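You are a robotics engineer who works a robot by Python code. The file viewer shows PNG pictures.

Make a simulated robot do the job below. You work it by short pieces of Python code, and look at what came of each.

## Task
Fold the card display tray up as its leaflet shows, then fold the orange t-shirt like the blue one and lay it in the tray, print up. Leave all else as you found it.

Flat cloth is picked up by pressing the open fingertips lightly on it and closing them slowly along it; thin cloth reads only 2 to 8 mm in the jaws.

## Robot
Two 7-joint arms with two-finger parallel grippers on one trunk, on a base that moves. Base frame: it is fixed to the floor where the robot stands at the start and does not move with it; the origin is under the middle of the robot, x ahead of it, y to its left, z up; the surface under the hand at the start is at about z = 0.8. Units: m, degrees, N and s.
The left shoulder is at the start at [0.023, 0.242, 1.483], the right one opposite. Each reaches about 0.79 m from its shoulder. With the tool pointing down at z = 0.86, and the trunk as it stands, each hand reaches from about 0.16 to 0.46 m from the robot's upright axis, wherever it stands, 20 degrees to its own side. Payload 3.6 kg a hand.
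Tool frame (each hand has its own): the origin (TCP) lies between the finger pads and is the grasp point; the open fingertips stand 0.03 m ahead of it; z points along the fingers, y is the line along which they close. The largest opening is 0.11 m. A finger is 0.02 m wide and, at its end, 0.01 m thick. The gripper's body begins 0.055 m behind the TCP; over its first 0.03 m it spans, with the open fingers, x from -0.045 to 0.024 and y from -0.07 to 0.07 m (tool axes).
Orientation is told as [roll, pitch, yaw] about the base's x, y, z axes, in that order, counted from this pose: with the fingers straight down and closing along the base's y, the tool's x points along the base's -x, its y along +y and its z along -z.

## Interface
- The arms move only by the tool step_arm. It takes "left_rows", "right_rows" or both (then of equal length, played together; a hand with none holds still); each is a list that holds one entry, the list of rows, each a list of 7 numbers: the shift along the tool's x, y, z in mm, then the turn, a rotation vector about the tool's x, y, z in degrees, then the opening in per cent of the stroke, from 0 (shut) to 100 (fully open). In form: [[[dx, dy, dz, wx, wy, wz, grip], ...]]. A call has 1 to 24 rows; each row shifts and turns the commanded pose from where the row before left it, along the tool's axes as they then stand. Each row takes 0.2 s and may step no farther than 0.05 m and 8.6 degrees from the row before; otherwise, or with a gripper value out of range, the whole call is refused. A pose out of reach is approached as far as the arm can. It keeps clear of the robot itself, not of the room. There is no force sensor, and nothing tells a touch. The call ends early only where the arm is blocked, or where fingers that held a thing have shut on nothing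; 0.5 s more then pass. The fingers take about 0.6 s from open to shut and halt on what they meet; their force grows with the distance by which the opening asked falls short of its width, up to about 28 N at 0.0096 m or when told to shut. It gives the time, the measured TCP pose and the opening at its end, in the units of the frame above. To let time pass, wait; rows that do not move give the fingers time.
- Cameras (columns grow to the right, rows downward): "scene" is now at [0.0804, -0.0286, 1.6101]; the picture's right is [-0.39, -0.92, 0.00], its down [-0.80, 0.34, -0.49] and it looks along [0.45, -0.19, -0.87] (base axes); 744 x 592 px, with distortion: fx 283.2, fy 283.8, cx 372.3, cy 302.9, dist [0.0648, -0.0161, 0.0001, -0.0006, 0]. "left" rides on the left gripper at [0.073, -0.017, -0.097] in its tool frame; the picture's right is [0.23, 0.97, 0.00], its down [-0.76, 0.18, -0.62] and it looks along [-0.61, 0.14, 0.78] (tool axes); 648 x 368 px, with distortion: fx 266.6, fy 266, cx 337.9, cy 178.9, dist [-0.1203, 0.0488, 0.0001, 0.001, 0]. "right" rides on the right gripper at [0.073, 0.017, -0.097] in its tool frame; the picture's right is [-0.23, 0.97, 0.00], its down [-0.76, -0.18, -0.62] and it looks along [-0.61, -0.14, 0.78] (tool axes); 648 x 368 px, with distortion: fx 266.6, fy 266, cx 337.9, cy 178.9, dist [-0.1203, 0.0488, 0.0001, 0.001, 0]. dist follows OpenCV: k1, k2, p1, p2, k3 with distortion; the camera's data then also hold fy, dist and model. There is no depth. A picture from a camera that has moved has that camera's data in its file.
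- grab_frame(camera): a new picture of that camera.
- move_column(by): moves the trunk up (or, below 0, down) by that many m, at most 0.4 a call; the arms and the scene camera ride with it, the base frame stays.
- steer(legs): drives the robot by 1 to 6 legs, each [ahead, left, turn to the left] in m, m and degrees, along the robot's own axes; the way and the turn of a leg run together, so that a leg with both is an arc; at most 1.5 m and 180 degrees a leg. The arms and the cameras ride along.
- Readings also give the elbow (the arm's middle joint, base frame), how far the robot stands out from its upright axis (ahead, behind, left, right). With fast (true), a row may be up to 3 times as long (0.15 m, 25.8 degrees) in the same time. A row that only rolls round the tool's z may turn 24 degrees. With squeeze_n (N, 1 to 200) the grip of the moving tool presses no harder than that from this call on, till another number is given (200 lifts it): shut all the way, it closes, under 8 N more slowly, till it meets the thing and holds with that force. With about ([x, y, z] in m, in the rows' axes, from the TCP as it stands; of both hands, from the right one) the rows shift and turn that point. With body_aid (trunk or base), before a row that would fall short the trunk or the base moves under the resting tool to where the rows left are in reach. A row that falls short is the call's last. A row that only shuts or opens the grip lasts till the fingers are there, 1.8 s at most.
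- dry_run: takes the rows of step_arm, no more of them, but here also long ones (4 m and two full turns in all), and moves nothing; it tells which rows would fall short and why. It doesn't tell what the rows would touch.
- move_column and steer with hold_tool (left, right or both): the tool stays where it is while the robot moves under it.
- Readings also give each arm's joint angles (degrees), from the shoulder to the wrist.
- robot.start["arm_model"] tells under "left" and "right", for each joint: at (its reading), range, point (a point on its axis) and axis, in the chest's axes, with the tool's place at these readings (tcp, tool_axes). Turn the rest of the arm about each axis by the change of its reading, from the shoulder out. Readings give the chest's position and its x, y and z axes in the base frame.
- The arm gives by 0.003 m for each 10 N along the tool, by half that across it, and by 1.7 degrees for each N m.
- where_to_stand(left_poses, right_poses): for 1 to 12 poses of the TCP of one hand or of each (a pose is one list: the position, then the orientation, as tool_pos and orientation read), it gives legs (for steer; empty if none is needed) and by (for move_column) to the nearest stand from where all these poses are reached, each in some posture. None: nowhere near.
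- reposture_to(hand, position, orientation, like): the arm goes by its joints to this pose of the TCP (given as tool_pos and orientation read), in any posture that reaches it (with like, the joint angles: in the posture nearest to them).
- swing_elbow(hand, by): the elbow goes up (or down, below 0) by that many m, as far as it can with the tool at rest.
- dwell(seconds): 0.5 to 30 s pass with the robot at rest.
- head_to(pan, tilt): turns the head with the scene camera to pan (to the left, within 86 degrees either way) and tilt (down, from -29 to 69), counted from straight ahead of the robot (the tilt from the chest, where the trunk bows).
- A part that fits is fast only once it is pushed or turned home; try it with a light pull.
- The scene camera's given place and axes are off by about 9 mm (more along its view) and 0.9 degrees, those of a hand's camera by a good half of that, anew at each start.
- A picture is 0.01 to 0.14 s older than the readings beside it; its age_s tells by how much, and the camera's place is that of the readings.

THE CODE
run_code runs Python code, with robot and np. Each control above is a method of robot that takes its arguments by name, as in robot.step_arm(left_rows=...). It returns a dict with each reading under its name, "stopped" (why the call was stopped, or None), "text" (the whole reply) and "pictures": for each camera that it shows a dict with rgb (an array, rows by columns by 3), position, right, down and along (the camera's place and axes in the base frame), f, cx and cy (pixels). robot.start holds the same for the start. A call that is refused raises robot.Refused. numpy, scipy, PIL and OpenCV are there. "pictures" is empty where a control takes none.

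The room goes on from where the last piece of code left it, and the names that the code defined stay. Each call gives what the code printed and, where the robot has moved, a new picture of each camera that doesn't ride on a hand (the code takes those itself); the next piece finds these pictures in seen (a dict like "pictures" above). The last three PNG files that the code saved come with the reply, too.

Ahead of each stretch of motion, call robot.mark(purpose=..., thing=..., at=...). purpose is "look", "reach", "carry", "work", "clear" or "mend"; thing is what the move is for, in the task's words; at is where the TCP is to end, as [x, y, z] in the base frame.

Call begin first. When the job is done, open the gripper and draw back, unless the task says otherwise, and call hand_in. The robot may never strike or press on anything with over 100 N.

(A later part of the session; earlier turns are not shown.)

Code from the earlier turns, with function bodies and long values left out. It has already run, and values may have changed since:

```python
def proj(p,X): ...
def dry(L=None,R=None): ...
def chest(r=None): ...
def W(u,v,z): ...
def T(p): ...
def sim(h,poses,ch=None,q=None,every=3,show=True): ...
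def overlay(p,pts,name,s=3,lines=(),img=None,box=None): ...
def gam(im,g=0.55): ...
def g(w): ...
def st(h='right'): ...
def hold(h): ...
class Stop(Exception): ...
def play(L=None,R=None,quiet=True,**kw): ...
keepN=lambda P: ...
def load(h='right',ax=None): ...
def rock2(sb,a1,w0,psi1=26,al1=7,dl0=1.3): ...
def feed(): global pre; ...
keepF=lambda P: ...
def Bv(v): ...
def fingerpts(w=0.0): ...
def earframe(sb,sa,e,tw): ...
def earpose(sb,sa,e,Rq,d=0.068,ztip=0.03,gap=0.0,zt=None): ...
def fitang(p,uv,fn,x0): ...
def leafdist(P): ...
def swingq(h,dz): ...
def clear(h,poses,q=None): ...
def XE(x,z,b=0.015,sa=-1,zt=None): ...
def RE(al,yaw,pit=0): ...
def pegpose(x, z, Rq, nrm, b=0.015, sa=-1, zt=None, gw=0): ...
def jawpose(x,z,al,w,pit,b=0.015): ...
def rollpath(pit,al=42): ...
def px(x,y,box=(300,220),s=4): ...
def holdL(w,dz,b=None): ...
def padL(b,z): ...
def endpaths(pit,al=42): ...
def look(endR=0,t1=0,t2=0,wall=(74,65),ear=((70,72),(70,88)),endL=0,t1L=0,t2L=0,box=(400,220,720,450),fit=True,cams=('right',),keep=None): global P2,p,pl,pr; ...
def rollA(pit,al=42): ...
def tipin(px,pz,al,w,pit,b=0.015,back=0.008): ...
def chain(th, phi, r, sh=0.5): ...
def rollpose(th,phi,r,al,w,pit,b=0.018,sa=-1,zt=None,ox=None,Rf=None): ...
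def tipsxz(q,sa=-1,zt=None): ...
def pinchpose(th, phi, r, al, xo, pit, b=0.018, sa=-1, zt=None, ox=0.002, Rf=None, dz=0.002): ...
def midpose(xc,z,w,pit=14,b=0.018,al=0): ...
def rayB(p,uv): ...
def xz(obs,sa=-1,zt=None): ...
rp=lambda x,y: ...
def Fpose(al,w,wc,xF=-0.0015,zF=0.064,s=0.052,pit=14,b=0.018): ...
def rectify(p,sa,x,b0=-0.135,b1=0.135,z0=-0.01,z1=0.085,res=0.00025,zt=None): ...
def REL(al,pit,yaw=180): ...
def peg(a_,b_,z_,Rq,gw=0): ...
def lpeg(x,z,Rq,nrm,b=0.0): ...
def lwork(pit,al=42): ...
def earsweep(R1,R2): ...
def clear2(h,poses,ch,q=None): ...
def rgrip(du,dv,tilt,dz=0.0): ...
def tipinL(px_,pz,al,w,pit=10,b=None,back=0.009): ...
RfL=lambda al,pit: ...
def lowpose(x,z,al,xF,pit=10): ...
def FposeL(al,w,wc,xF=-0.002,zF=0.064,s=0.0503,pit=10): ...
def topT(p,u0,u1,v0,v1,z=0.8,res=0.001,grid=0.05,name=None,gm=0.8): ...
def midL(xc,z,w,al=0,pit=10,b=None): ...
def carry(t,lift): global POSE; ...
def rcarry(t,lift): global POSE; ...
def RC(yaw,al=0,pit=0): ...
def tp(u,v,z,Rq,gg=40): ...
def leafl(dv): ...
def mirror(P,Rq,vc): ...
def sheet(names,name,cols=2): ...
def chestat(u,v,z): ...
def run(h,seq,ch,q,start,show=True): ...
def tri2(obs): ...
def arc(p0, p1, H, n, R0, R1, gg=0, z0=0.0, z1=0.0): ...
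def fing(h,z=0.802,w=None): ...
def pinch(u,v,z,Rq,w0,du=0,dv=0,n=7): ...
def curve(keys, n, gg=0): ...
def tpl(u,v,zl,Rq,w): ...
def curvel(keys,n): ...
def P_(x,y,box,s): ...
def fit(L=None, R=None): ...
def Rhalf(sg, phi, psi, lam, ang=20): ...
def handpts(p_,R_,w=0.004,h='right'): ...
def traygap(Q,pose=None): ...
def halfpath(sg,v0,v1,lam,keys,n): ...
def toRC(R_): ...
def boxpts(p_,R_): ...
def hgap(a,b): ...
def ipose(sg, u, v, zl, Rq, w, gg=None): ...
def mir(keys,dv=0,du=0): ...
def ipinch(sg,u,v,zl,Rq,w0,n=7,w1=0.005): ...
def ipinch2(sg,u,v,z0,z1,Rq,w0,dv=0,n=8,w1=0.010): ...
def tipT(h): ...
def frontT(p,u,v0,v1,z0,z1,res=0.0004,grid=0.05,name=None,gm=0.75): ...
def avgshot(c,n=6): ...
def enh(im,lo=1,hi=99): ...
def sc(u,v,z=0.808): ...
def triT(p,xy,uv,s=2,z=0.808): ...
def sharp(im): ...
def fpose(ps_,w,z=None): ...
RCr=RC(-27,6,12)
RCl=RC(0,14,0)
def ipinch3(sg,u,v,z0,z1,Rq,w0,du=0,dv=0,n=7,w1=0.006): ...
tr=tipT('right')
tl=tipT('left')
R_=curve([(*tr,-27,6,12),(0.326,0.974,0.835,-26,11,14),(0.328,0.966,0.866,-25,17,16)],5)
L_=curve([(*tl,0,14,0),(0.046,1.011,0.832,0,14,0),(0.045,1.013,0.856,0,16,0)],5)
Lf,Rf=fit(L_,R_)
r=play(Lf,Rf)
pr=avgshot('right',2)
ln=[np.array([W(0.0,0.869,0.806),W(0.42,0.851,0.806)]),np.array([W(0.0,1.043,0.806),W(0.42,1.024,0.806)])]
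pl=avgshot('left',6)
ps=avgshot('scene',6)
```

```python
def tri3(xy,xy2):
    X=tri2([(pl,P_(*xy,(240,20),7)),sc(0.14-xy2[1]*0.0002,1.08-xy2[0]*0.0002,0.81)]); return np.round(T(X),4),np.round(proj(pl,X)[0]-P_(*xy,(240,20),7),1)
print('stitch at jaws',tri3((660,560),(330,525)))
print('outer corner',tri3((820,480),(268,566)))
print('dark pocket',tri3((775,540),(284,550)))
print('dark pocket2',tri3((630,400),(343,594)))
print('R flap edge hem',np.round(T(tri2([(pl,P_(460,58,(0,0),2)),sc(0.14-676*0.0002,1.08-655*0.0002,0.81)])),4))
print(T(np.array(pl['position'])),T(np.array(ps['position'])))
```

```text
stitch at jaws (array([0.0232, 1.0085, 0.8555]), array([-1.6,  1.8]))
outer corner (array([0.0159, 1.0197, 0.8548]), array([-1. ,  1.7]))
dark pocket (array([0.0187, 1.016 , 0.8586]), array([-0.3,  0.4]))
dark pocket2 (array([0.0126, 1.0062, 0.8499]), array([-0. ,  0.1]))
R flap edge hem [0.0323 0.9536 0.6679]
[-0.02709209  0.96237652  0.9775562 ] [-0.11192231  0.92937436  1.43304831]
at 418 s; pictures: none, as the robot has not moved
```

```python
tl=tipT('left')
L_=curve([(*tl,0,16,0),(0.045,1.021,0.853,0,31,0),(0.045,1.027,0.836,0,38,0),(0.045,1.024,0.817,0,38,0)],7)
print(min(hgap(x,hold('right')[0]) for x in L_), min(handpts(x[0],x[1],h='left')[:,2].min() for x in L_))
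sim('left',L_,every=2); Lf,_=fit(L_,None); r=dry(Lf,None); assert 'every row' in r['text']
robot.mark(purpose="mend",thing="orange t-shirt left hem flap",at=[float(x) for x in L_[-1][0]])
r=play(Lf,None); st('left')
pl=avgshot('left',3); ps=avgshot('scene',2)
overlay(pl,[],'a.png',4,img=gam(sharp(pl['rgb']),0.55),box=(180,0,460,220)); topT(ps,-0.05,0.5,0.7,1.2,0.805,0.0006,0.05,'b.png')
```

```text
0.1292934403761887 0.8408846107837753
0 [0.045 1.005 0.883] q [  60   13 -103  107  106 -134  150] err 0.0000 elb [0.07 1.21 1.11] wr [0.04 0.93 1.06]
2 [0.045 1.007 0.875] q [  66    4 -113   98  114 -133  153] err 0.0000 elb [0.09 1.17 1.14] wr [0.04 0.9  1.03]
4 [0.045 1.008 0.857] q [  66    1 -117   92  115 -131  152] err 0.0000 elb [0.09 1.15 1.13] wr [0.04 0.89 1.01]
6 [0.045 1.006 0.841] q [  64    0 -118   89  112 -129  149] err 0.0000 elb [0.08 1.14 1.12] wr [0.04 0.89 0.99]
every row is in reach
w 0.0034 err [-0.7  0.1  0.6] tip [np.float64(0.8186), np.float64(0.8122)] rot [-0.1  0.  -0.2] t 419.4
at 419 s; pictures: scene, a.png, b.png
```

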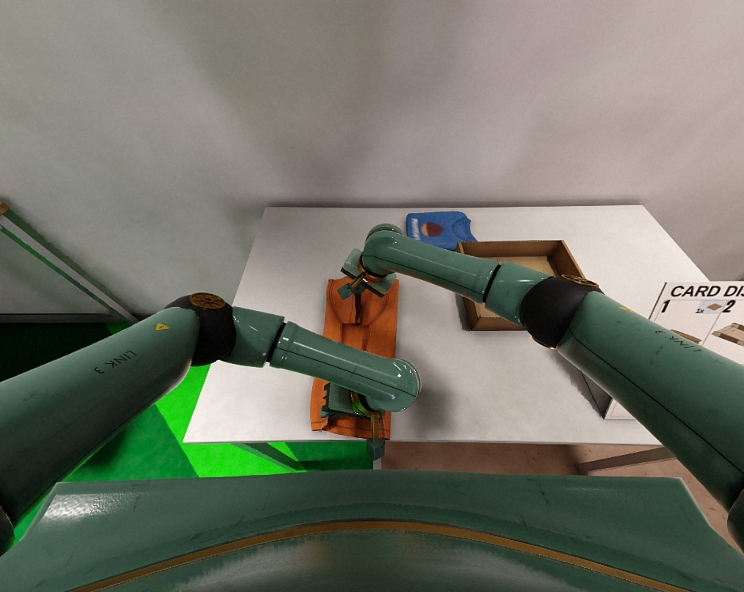

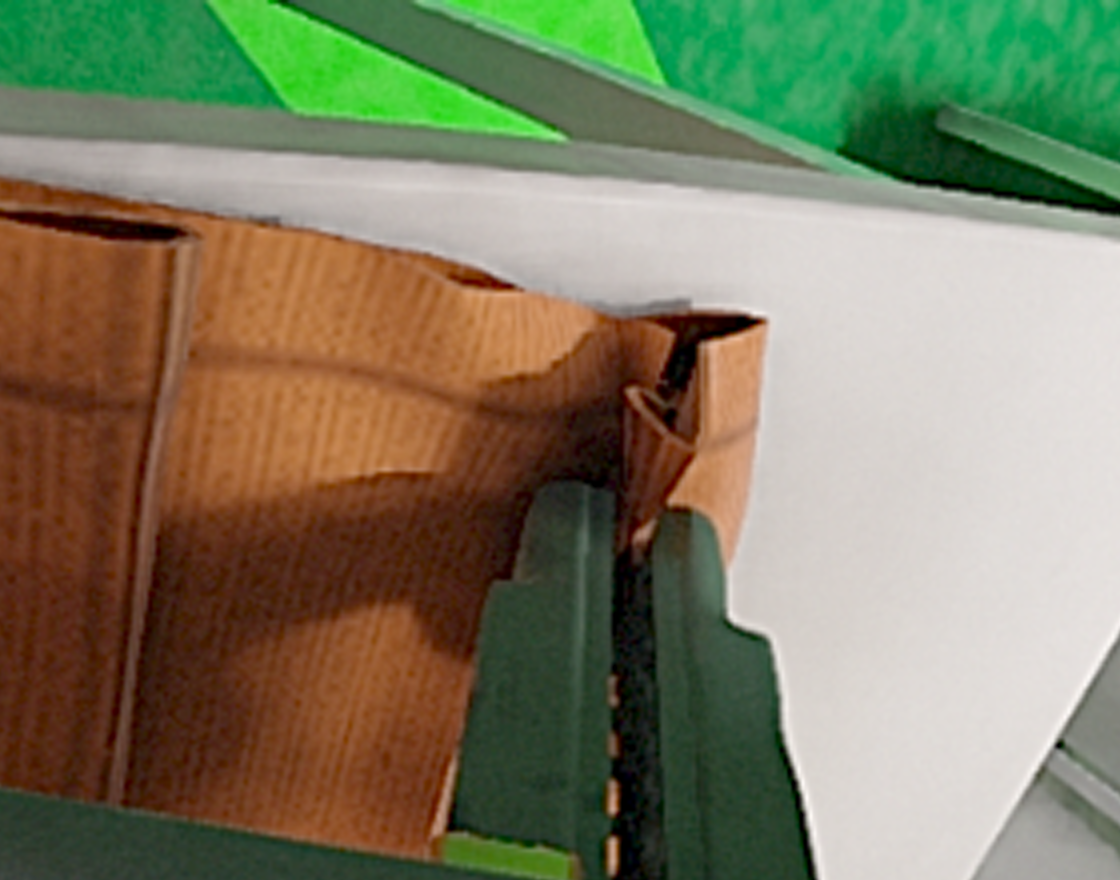

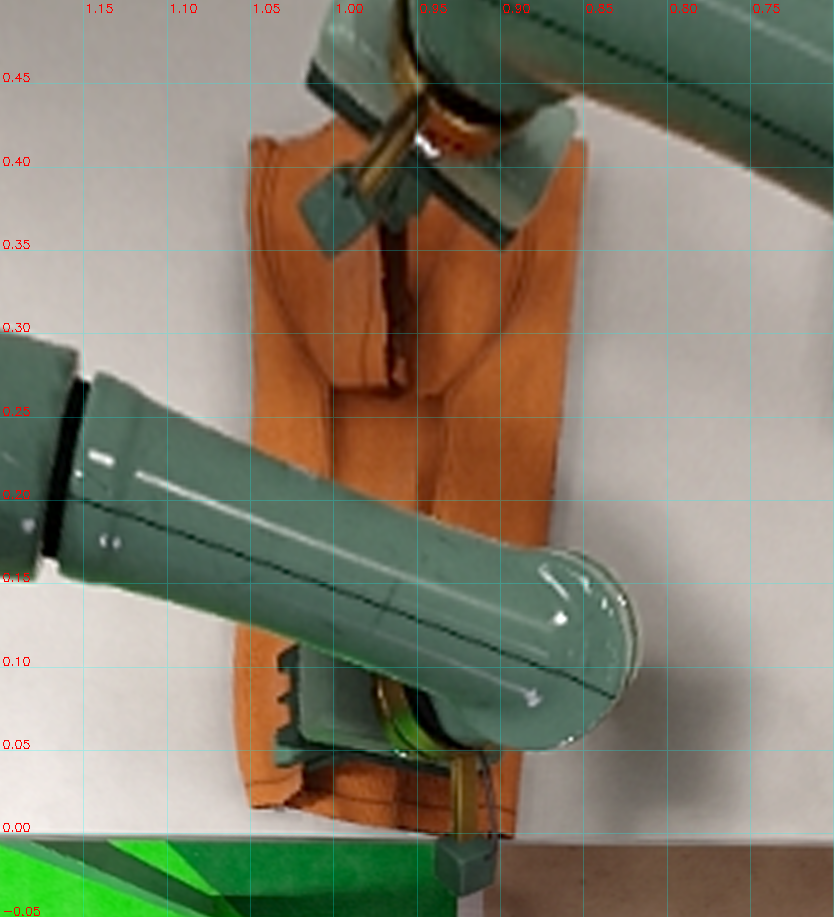

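```python
tl=tipT('left'); tr=tipT('right')
L_=curve([(*tl,0,38,0,0.0),(0.045,1.024,0.821,0,38,0,0.012),(0.045,1.022,0.826,0,38,0,0.02),(0.047,1.012,0.848,0,28,0,0.026),(0.055,1.015,0.866,0,14,0,0.032)],9)
R_=curve([(*tr,-25,17,16),(0.328,0.948,0.862,-23,24,16),(0.327,0.926,0.846,-21,30,16)],9)
Lf,Rf=fit(L_,R_); print(min(hgap(x,y) for x,y in zip(Lf,Rf))); r=dry(Lf,Rf); assert 'every row' in r['text']
robot.mark(purpose="work",thing="orange t-shirt: tighten the left side fold",at=[float(x) for x in R_[-1][0]])
r=play(Lf,Rf); st('right'); st('left')
pl=avgshot('left',3); pr=avgshot('right',2); ps=avgshot('scene',2)
ln=[np.array([W(0.0,0.892,0.806),W(0.42,0.848,0.806)]),np.array([W(0.0,1.066,0.806),W(0.42,1.022,0.806)])]
overlay(pl,[],'b.png',2,ln,img=gam(pl['rgb'],0.7)); overlay(pr,[],'c.png',2,ln,img=gam(pr['rgb'],0.8)); topT(ps,-0.05,0.5,0.7,1.2,0.805,0.0006,0.05,'a.png')
```

```text
0.13638066680071112
every row is in reach
w 0.0018 err [-0.1 -0.7  0.3] tip [np.float64(0.8465), np.float64(0.8416)] rot [ 0.2 -0.1 -0. ] t 421.9
w 0.0328 err [-0.9  0.1  1. ] tip [np.float64(0.8708), np.float64(0.8614)] rot [-0.3 -0.   0.1] t 421.9
at 422 s; pictures: scene, b.png, c.png, a.png
```

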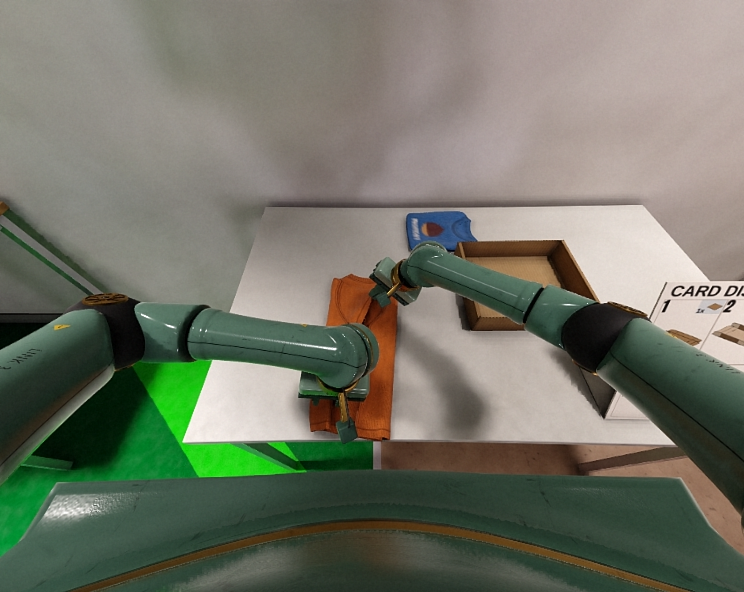

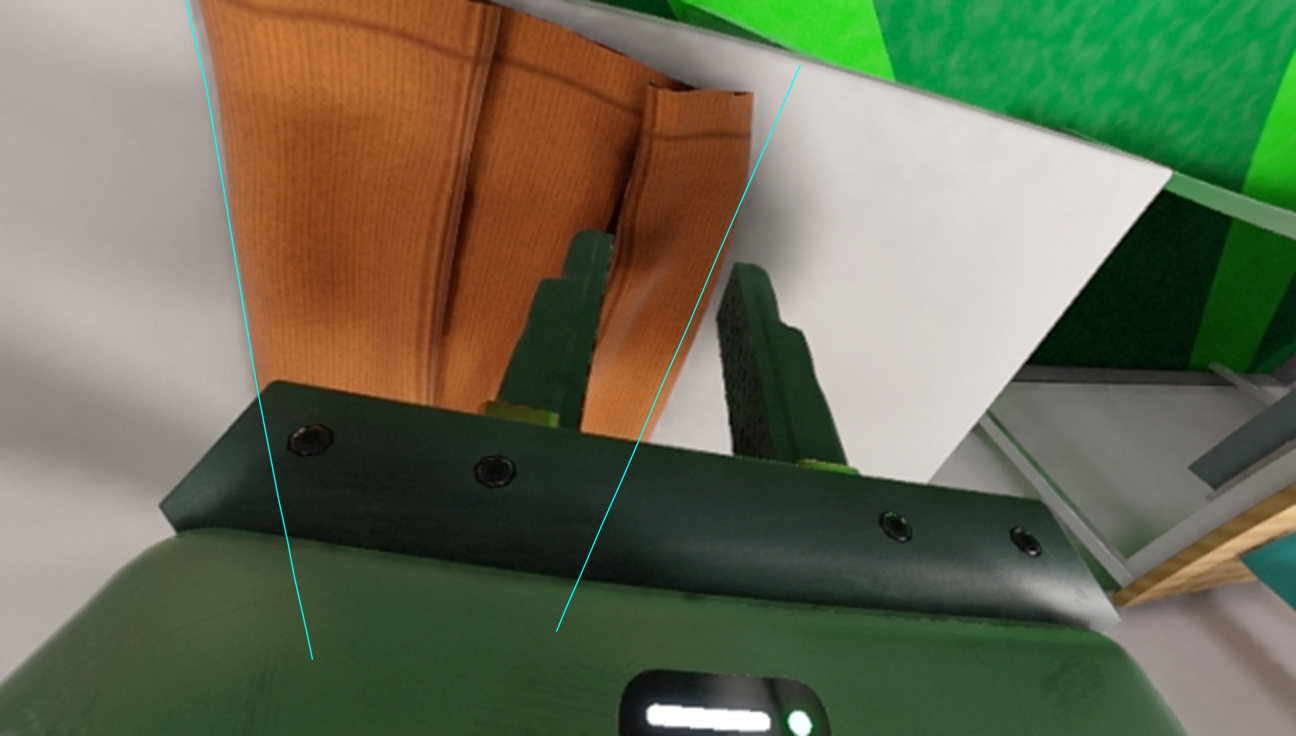

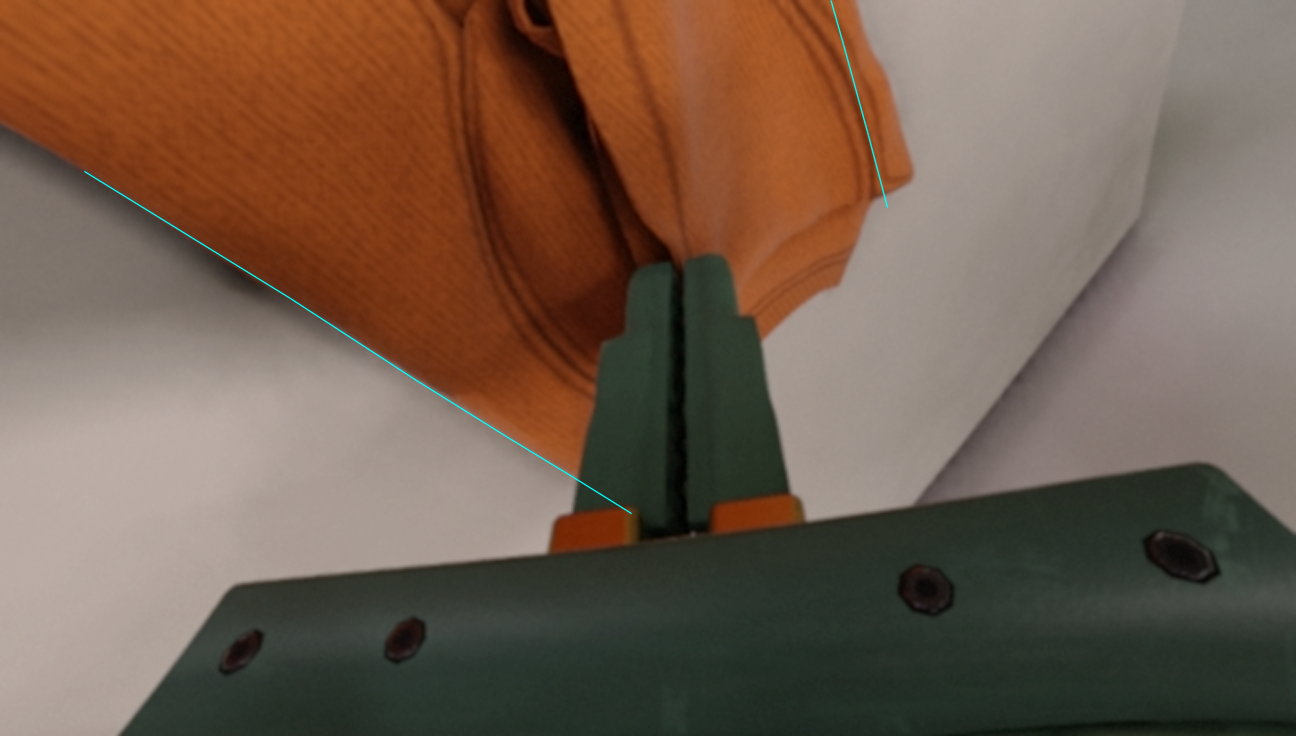

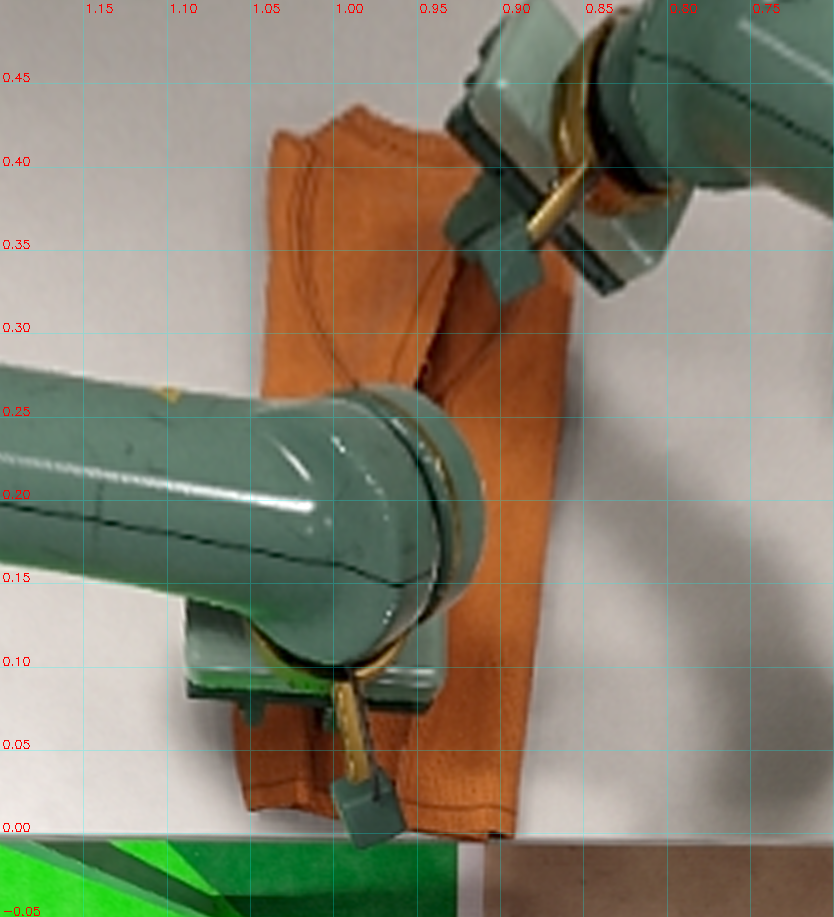

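```python
tr=tipT('right')
R_=curve([(*tr,-21,30,16),(0.327,0.912,0.840,-20,33,16),(0.327,0.901,0.829,-19,35,16)],4)
print(min(traygap(handpts(a[0],a[1])) for a in R_))
_,Rf=fit(None,R_); r=dry(None,Rf); assert 'every row' in r['text']
r=play(None,Rf); st('right')
pr=avgshot('right',2); ps=avgshot('scene',2)
overlay(pr,[],'c.png',2,ln,img=gam(pr['rgb'],0.8)); topT(ps,-0.05,0.5,0.7,1.2,0.805,0.0006,0.05,'a.png')
```

```text
0.0885309572161247
every row is in reach
w 0.0018 err [-0.3 -0.4 -0.2] tip [np.float64(0.8291), np.float64(0.8236)] rot [ 0.  -0.3  0. ] t 423.0
at 423 s; pictures: scene, c.png, a.png
```

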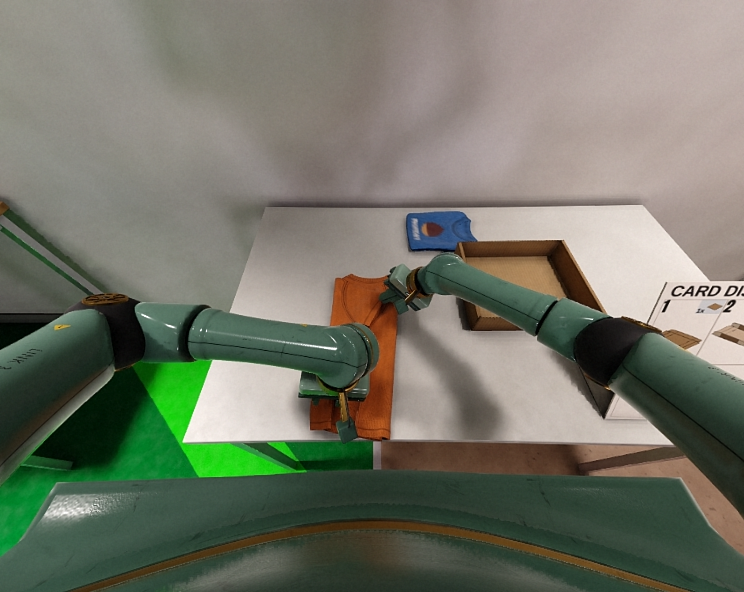

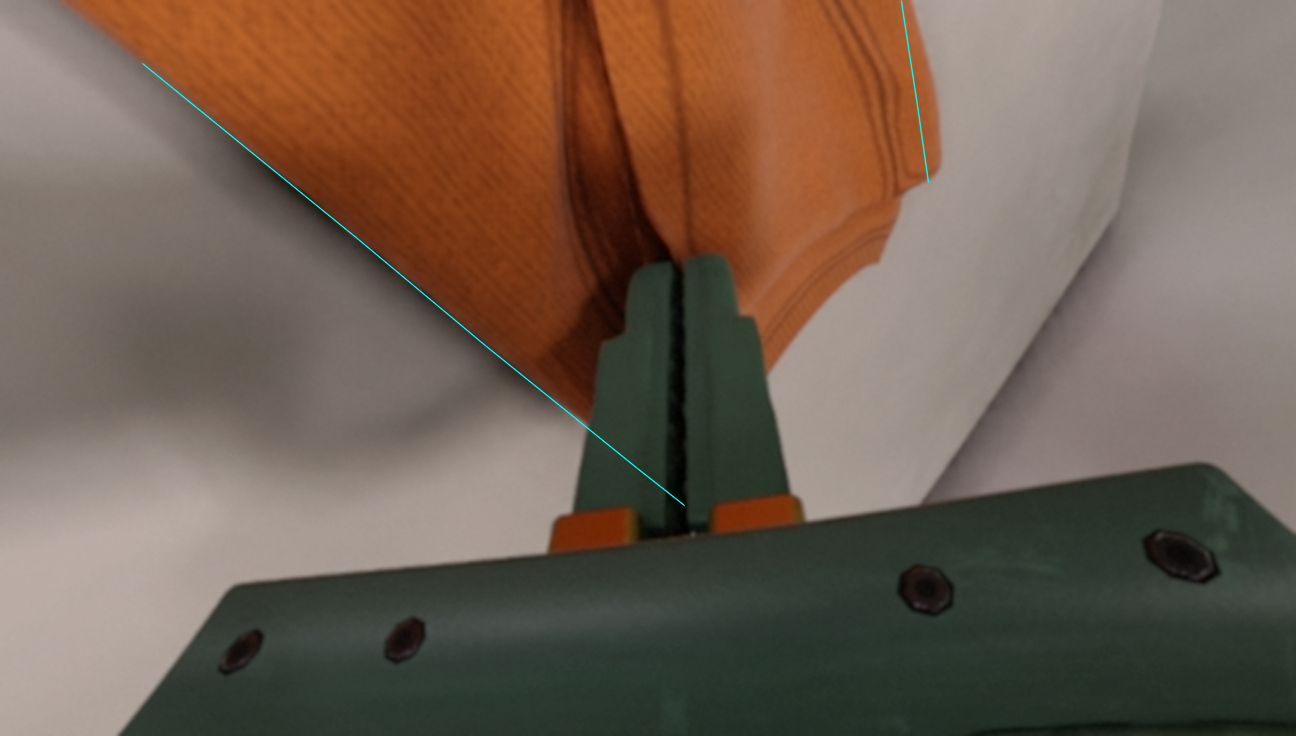

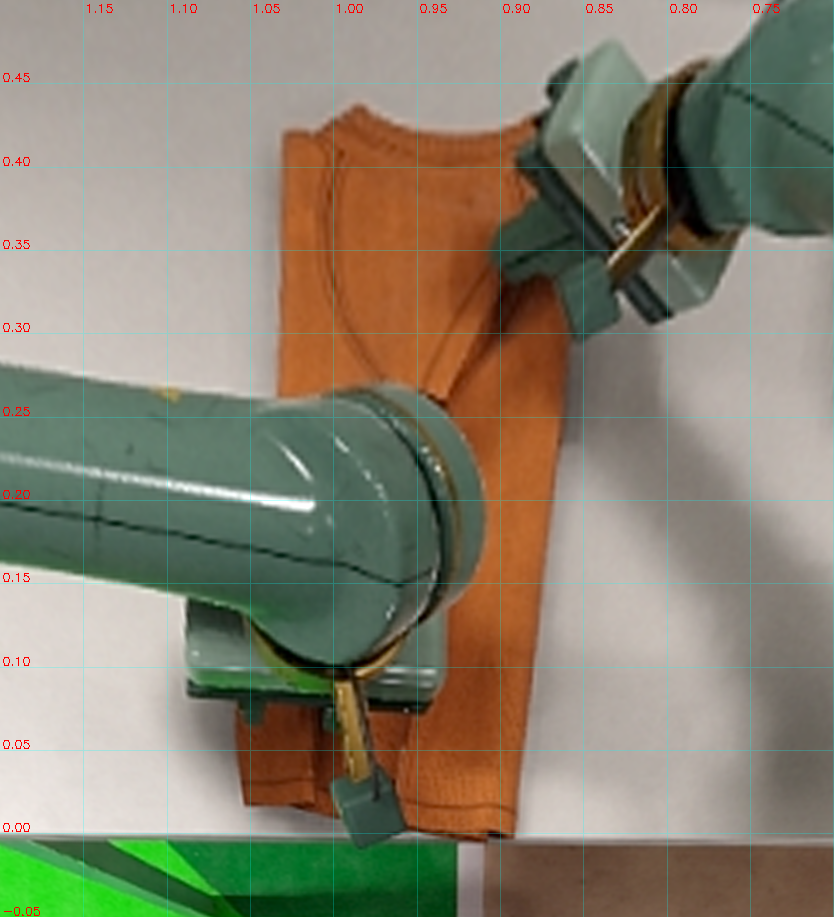

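```python
tr=tipT('right'); tl=tipT('left')
RHr=RC(27,16,26); RHl=RC(-27,-16,26)
hr=ipose(-1,0.392,0.868,0.845,RHr,0.034); hl=ipose(1,0.395,1.010,0.847,RHl,0.034)
def tipof(p): return T(p[0]+p[1]@[0,0,0.03])
print(tipof(hr),tipof(hl))
R_=curve([(*tr,-19,35,16,0),(0.325,0.896,0.826,-19,35,16,0)],2)+curve([(0.325,0.896,0.826,-19,35,16,0.0),(0.325,0.896,0.829,-19,35,16,0.012),(0.324,0.893,0.834,-19,35,16,0.02),(0.326,0.872,0.858,-10,30,18,0.026),(0.36,0.855,0.866,12,21,24,0.032),(*tipof(hr),27,16,26,0.034)],12)
L_=curve([(*tl,0,14,0,0.032),(0.12,1.03,0.885,-8,4,6,0.033),(0.26,1.035,0.885,-18,-8,17,0.034),(0.36,1.03,0.87,-25,-15,24,0.034),(*tipof(hl),-27,-16,26,0.034)],14)
Lf,Rf=fit(L_,R_); print(len(Lf),min(hgap(x,y) for x,y in zip(Lf,Rf)),min(traygap(handpts(a[0],a[1])) for a in Rf))
sim('right',Rf+[ipose(-1,0.397,0.868,0.8,RHr,0.034)],every=5); sim('left',Lf+[ipose(1,0.40,1.01,0.8,RHl,0.034)],every=5)
r=dry(Lf,Rf); assert 'every row' in r['text']
robot.mark(purpose="reach",thing="orange t-shirt shoulder corners",at=[float(x) for x in hr[0]])
r=play(Lf,Rf); st('right'); st('left')
pl=avgshot('left',3); pr=avgshot('right',3); ps=avgshot('scene',3)
overlay(pl,[],'b.png',2,fpose(ipose(1,0.40,1.01,0.802,RHl,0.034),0.034),img=gam(pl['rgb'],0.7)); overlay(pr,[],'c.png',2,fpose(ipose(-1,0.397,0.868,0.8,RHr,0.034),0.034),img=gam(pr['rgb'],0.8)); topT(ps,-0.05,0.5,0.7,1.2,0.805,0.0006,0.05,'a.png')
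```

```text
[0.39893675 0.8525071  0.84908308] [0.40193675 1.0254929  0.85108308]
17 0.058038565644808256 0.08273806016145259
0 [0.318 0.882 0.851] q [ 51  20 -71  64  85 -47  68] err 0.0000 elb [0.05 0.61 1.09] wr [0.27 0.78 1.  ]
5 [0.316 0.878 0.855] q [ 51  21 -71  66  84 -48  69] err 0.0000 elb [0.05 0.6  1.09] wr [0.26 0.77 1.  ]
10 [0.323 0.852 0.887] q [ 56  26 -75  76  74 -54  70] err 0.0000 elb [0.05 0.58 1.12] wr [0.26 0.77 1.05]
15 [0.369 0.845 0.885] q [ 62  19 -80  65  67 -54  48] err 0.0000 elb [0.08 0.61 1.13] wr [0.29 0.79 1.05]
17 [0.391 0.845 0.83 ] q [ 60   9 -81  41  70 -43  26] err 0.0000 elb [0.08 0.67 1.12] wr [0.31 0.8  0.99]
0 [0.066 1.015 0.903] q [  60   23  -96  115   95 -122  135] err 0.0000 elb [0.06 1.26 1.12] wr [0.06 0.98 1.09]
5 [0.213 1.037 0.914] q [ 55  32 -77 104  73 -95  84] err 0.0000 elb [0.04 1.31 1.12] wr [0.17 1.05 1.1 ]
10 [0.338 1.038 0.899] q [ 56  25 -71  77  65 -68  49] err 0.0000 elb [0.06 1.28 1.12] wr [0.26 1.08 1.07]
15 [0.382 1.034 0.883] q [ 58  18 -71  61  65 -58  36] err 0.0000 elb [0.07 1.24 1.12] wr [0.3  1.08 1.05]
17 [0.394 1.033 0.83 ] q [ 56  10 -71  42  67 -46  21] err 0.0000 elb [0.07 1.2  1.11] wr [0.31 1.08 0.99]
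every row is in reach
w 0.0341 err [-1.2 -0.2  1.1] tip [np.float64(0.8462), np.float64(0.8438)] rot [0.1 0.1 0.2] t 427.1
w 0.0328 err [-0.7 -0.9  1.4] tip [np.float64(0.8462), np.float64(0.8484)] rot [-0.1  0.1 -0. ] t 427.1
at 427 s; pictures: scene, b.png, c.png, a.png
```

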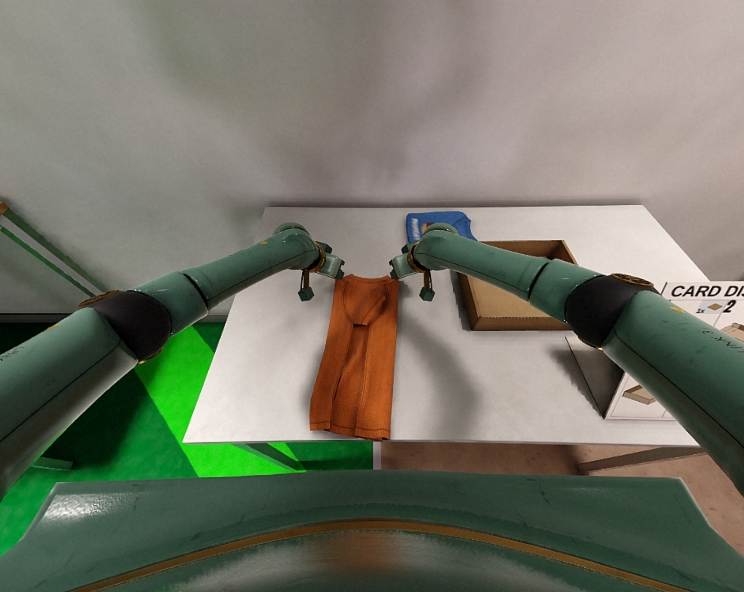

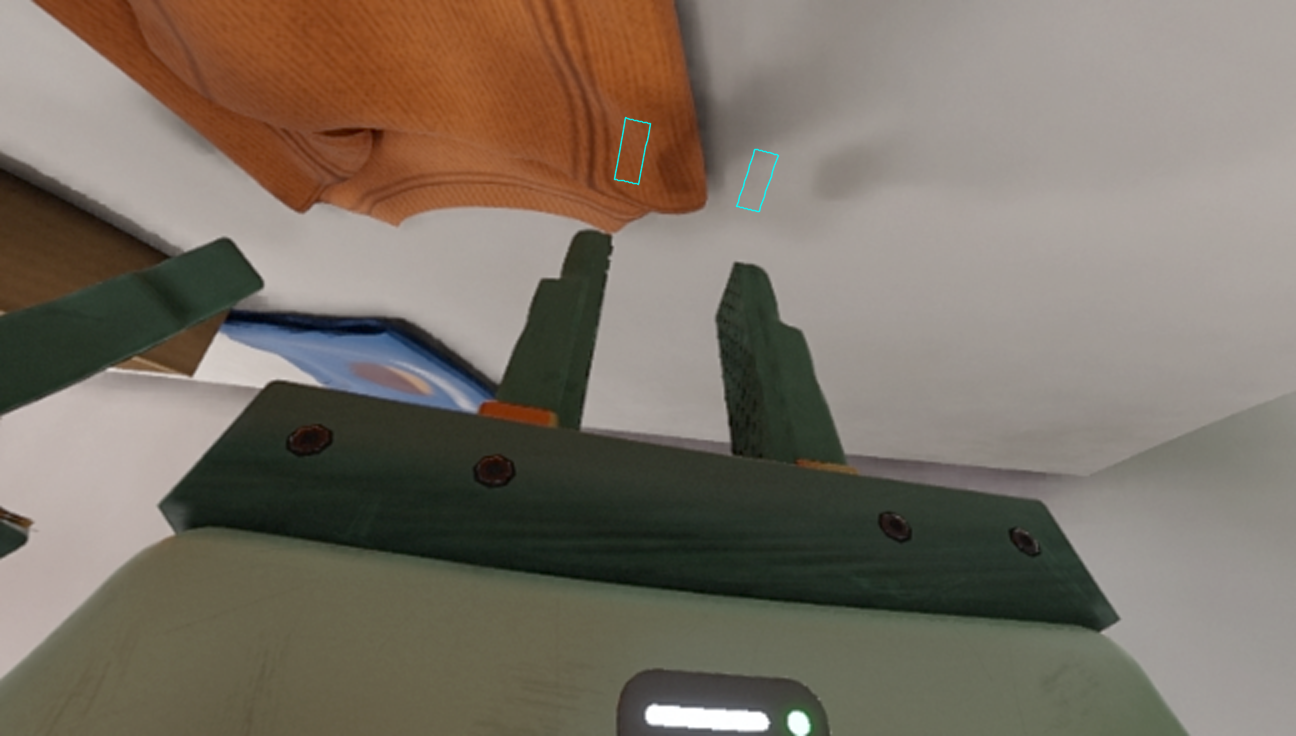

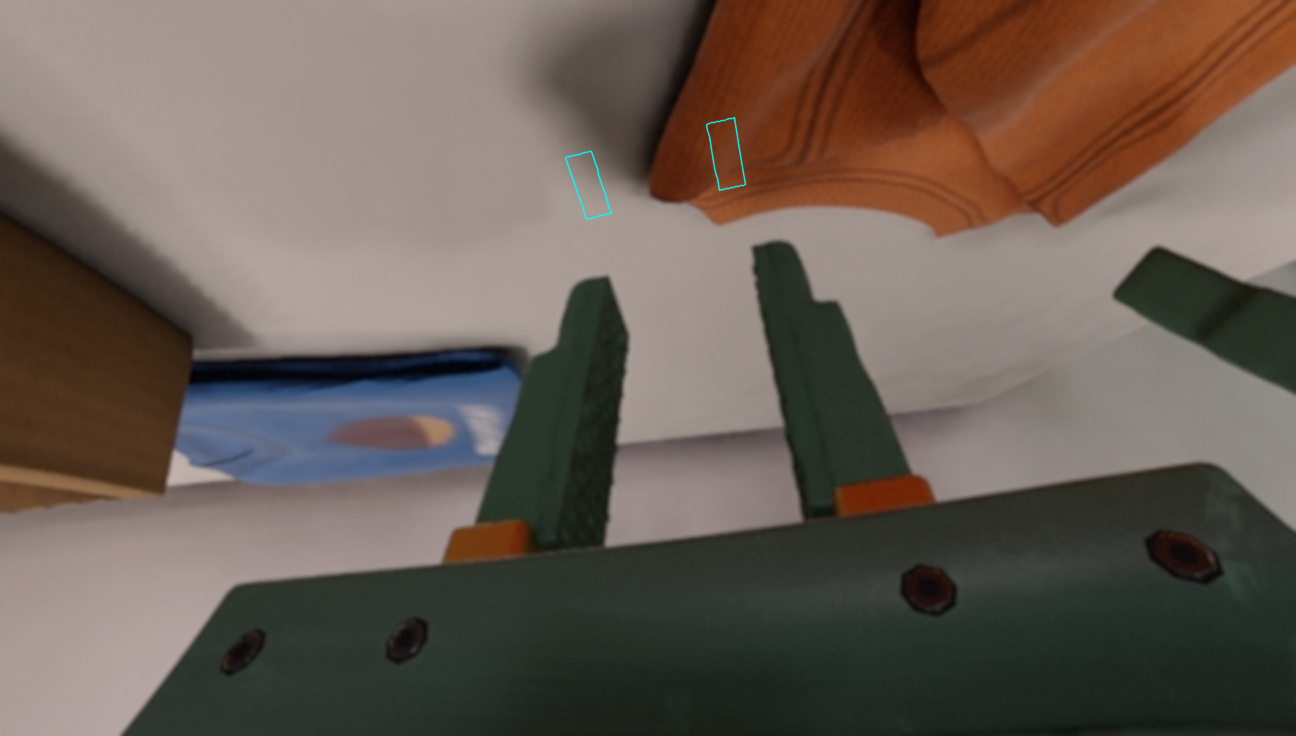

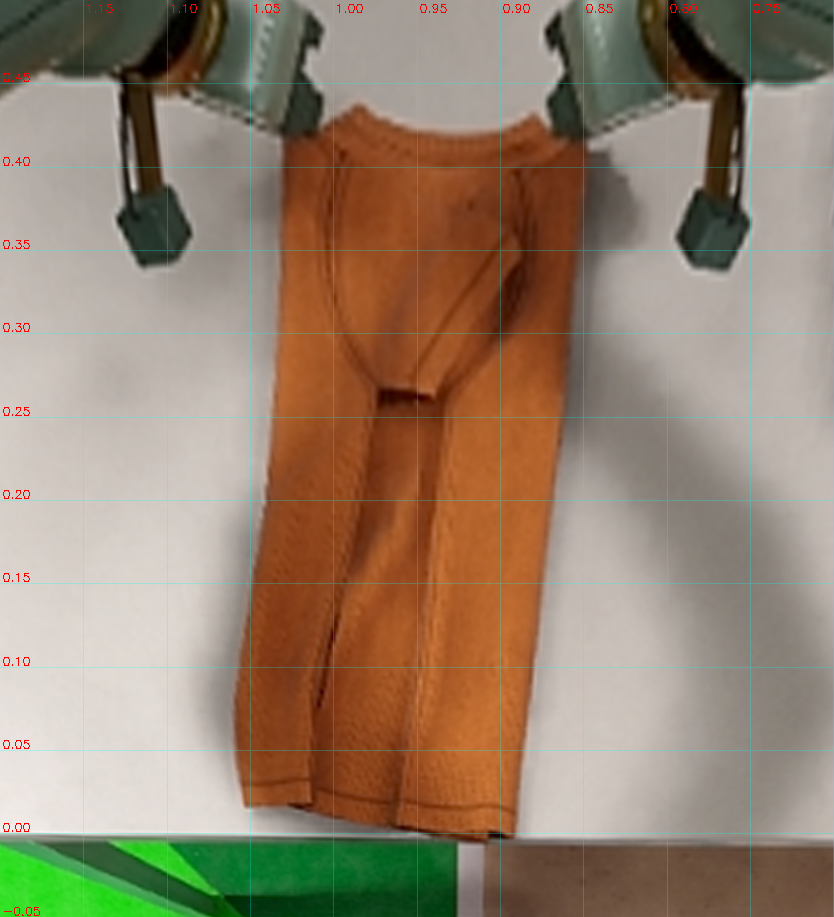

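```python
R_=[ipose(-1,0.397,0.869,z_,RHr,0.035) for z_ in (0.828,0.814,0.806,0.8022)]+ipinch3(-1,0.397,0.869,0.8022,0.8012,RHr,0.035)
L_=[ipose(1,0.400,1.009,z_,RHl,0.035) for z_ in (0.830,0.816,0.808,0.804)]+ipinch3(1,0.400,1.009,0.804,0.8028,RHl,0.035)
r=dry(L_,R_); assert 'every row' in r['text']
r=play(L_,R_); st('right'); st('left')
pl=avgshot('left',2); pr=avgshot('right',2); ps=avgshot('scene',2)
overlay(pl,[],'b.png',2,img=gam(pl['rgb'],0.7)); overlay(pr,[],'c.png',2,img=gam(pr['rgb'],0.8)); topT(ps,-0.05,0.5,0.7,1.2,0.805,0.0006,0.05,'a.png')
```

```text
every row is in reach
w 0.0029 err [-1.  -0.1  1.2] tip [np.float64(0.8024), np.float64(0.8019)] rot [ 0.  -0.3  0. ] t 430.2
w 0.0036 err [-0.4 -1.2  2.6] tip [np.float64(0.8048), np.float64(0.8054)] rot [-0.3  0.  -0. ] t 430.2
at 430 s; pictures: scene, b.png, c.png, a.png
```

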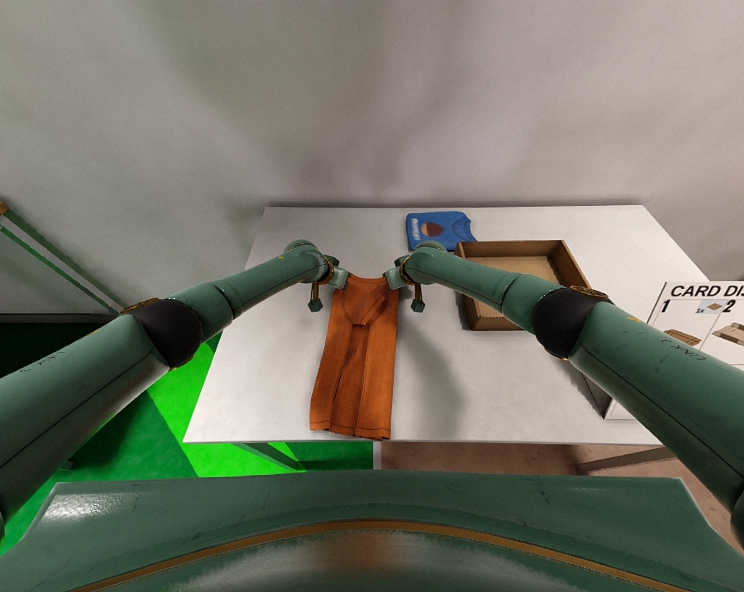

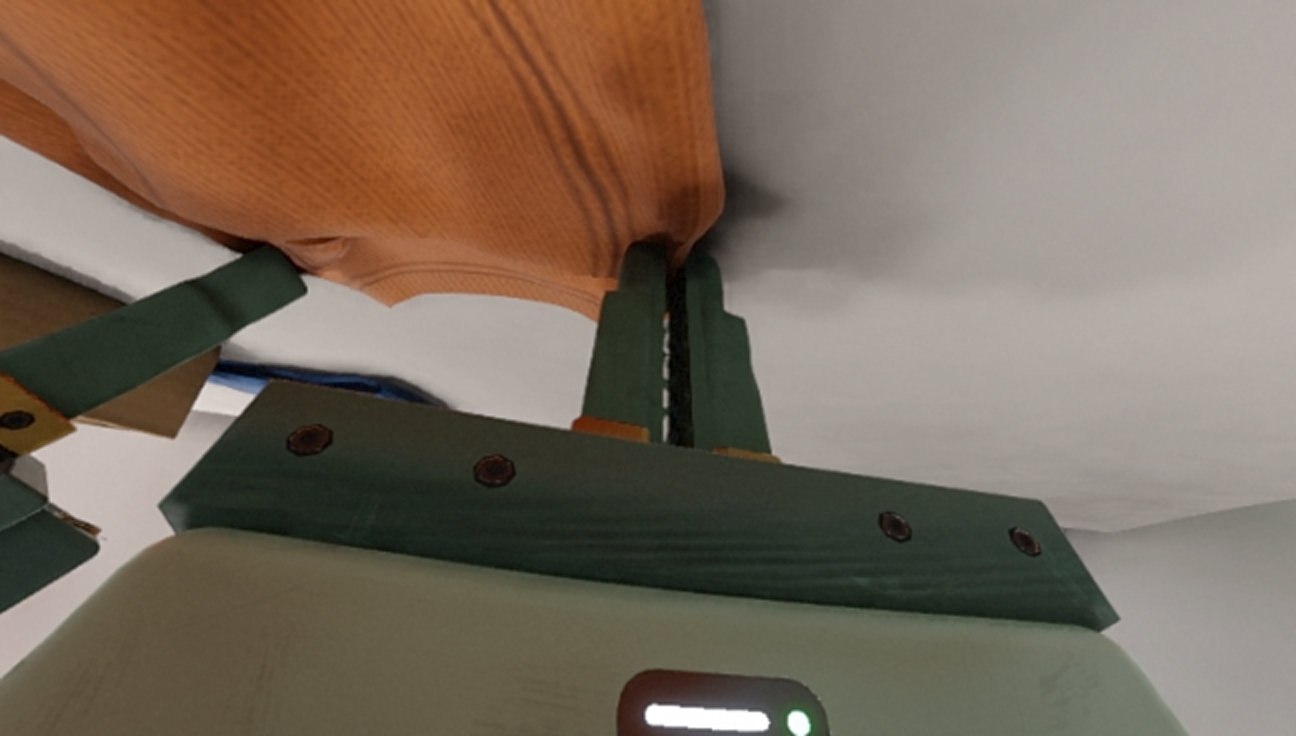

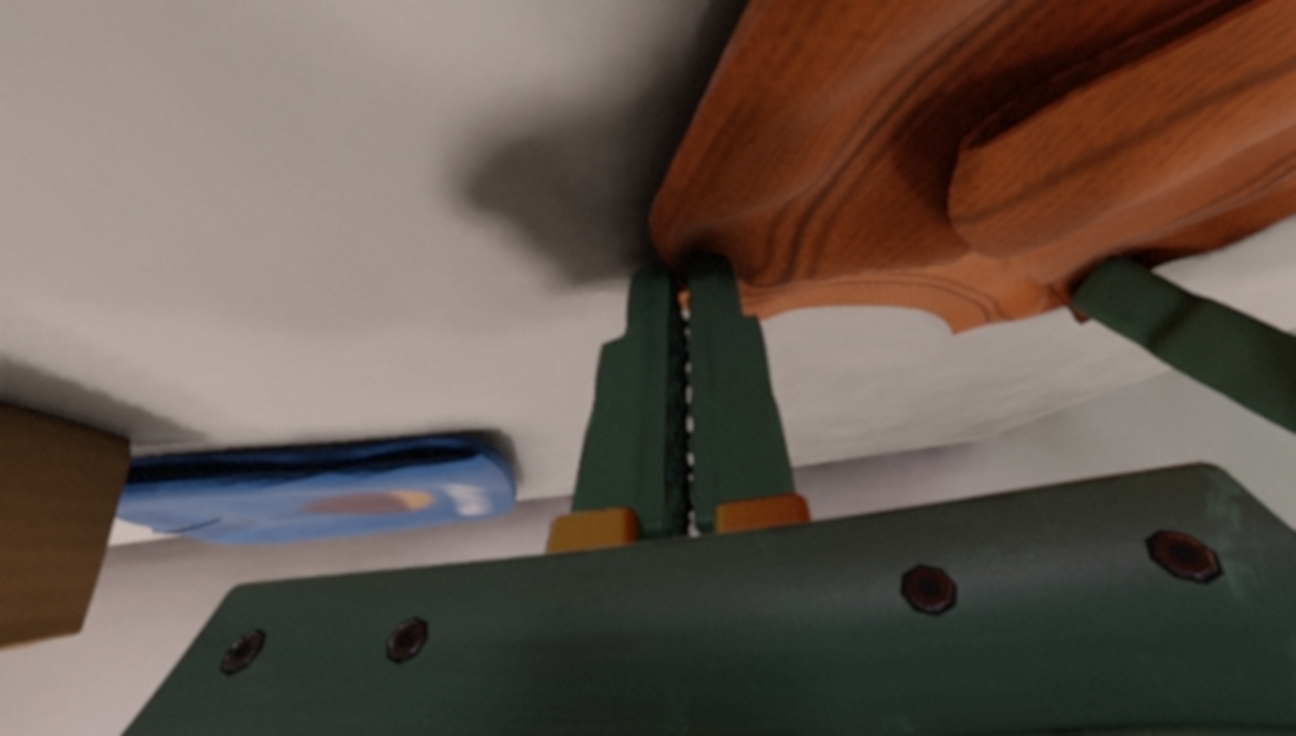

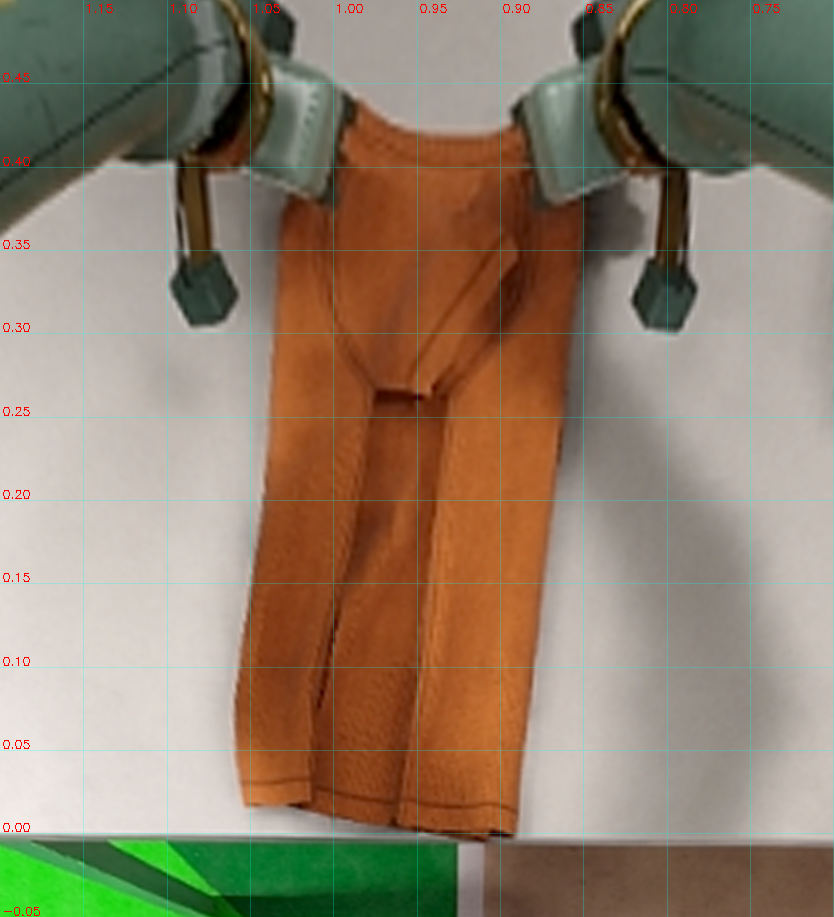

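```python
tr=tipT('right'); tl=tipT('left'); print(tr,tl)
base=[(-0.015,0.842,50,28,24),(-0.07,0.905,72,38,20),(-0.17,0.966,92,43,13),(-0.26,0.937,110,45,7),(-0.32,0.884,128,45,1)]
KHr=[(*tr,27,16,26)]; KHl=[(*tl,-27,-16,26)]
for i,(du,z,y,al,pt) in enumerate(base):
    s=-du/0.39; c=0.939+0.033*s; hw=[0.075,0.078,0.079,0.079,0.079][i]
    KHr.append((tr[0]+du-0.004*s,c-hw,z,y,al,pt)); KHl.append((tl[0]+du+0.004*s,c+hw,z+0.002,-y,-al,pt))
HR=curve(KHr,20); HL=curve(KHl,20)
Lf,Rf=fit(HL,HR); print(len(Lf),min(hgap(x,y) for x,y in zip(Lf,Rf)),min(traygap(handpts(a[0],a[1])) for a in Rf)); clear2('right',Rf,chest())
r=dry(Lf,Rf); assert 'every row' in r['text']
robot.mark(purpose="work",thing="orange t-shirt: fold in half",at=[float(x) for x in tp(0.0,0.893,0.828,RC(168,39,-6))[0]])
r=play(Lf,Rf); st('right'); st('left')
pl=avgshot('left',2); pr=avgshot('right',2); ps=avgshot('scene',2)
overlay(pl,[],'b.png',2,img=gam(pl['rgb'],0.7)); overlay(pr,[],'c.png',2,img=gam(pr['rgb'],0.8)); topT(ps,-0.08,0.35,0.72,1.22,0.805,0.0006,0.05,'a.png')
```

```text
[0.39822413 0.86626596 0.80604311] [0.40122413 1.01173404 0.80764311]
20 0.039776261416969744 0.08318770087338062
  leaflet dist 0.183 at elb [0.05 0.53 1.15] ikerr 0.0000 last q [ 49.  49. -90. 118.  74. -38. -54.]
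every row is in reach
w 0.0026 err [-1.6 -0.2  0.5] tip [np.float64(0.8753), np.float64(0.8796)] rot [ 0.2 -0.1  0.1] t 434.9
w 0.0036 err [-0.8 -1.   0.5] tip [np.float64(0.8818), np.float64(0.877)] rot [ 0.2 -0.1 -0.2] t 434.9
at 435 s; pictures: scene, b.png, c.png, a.png
```

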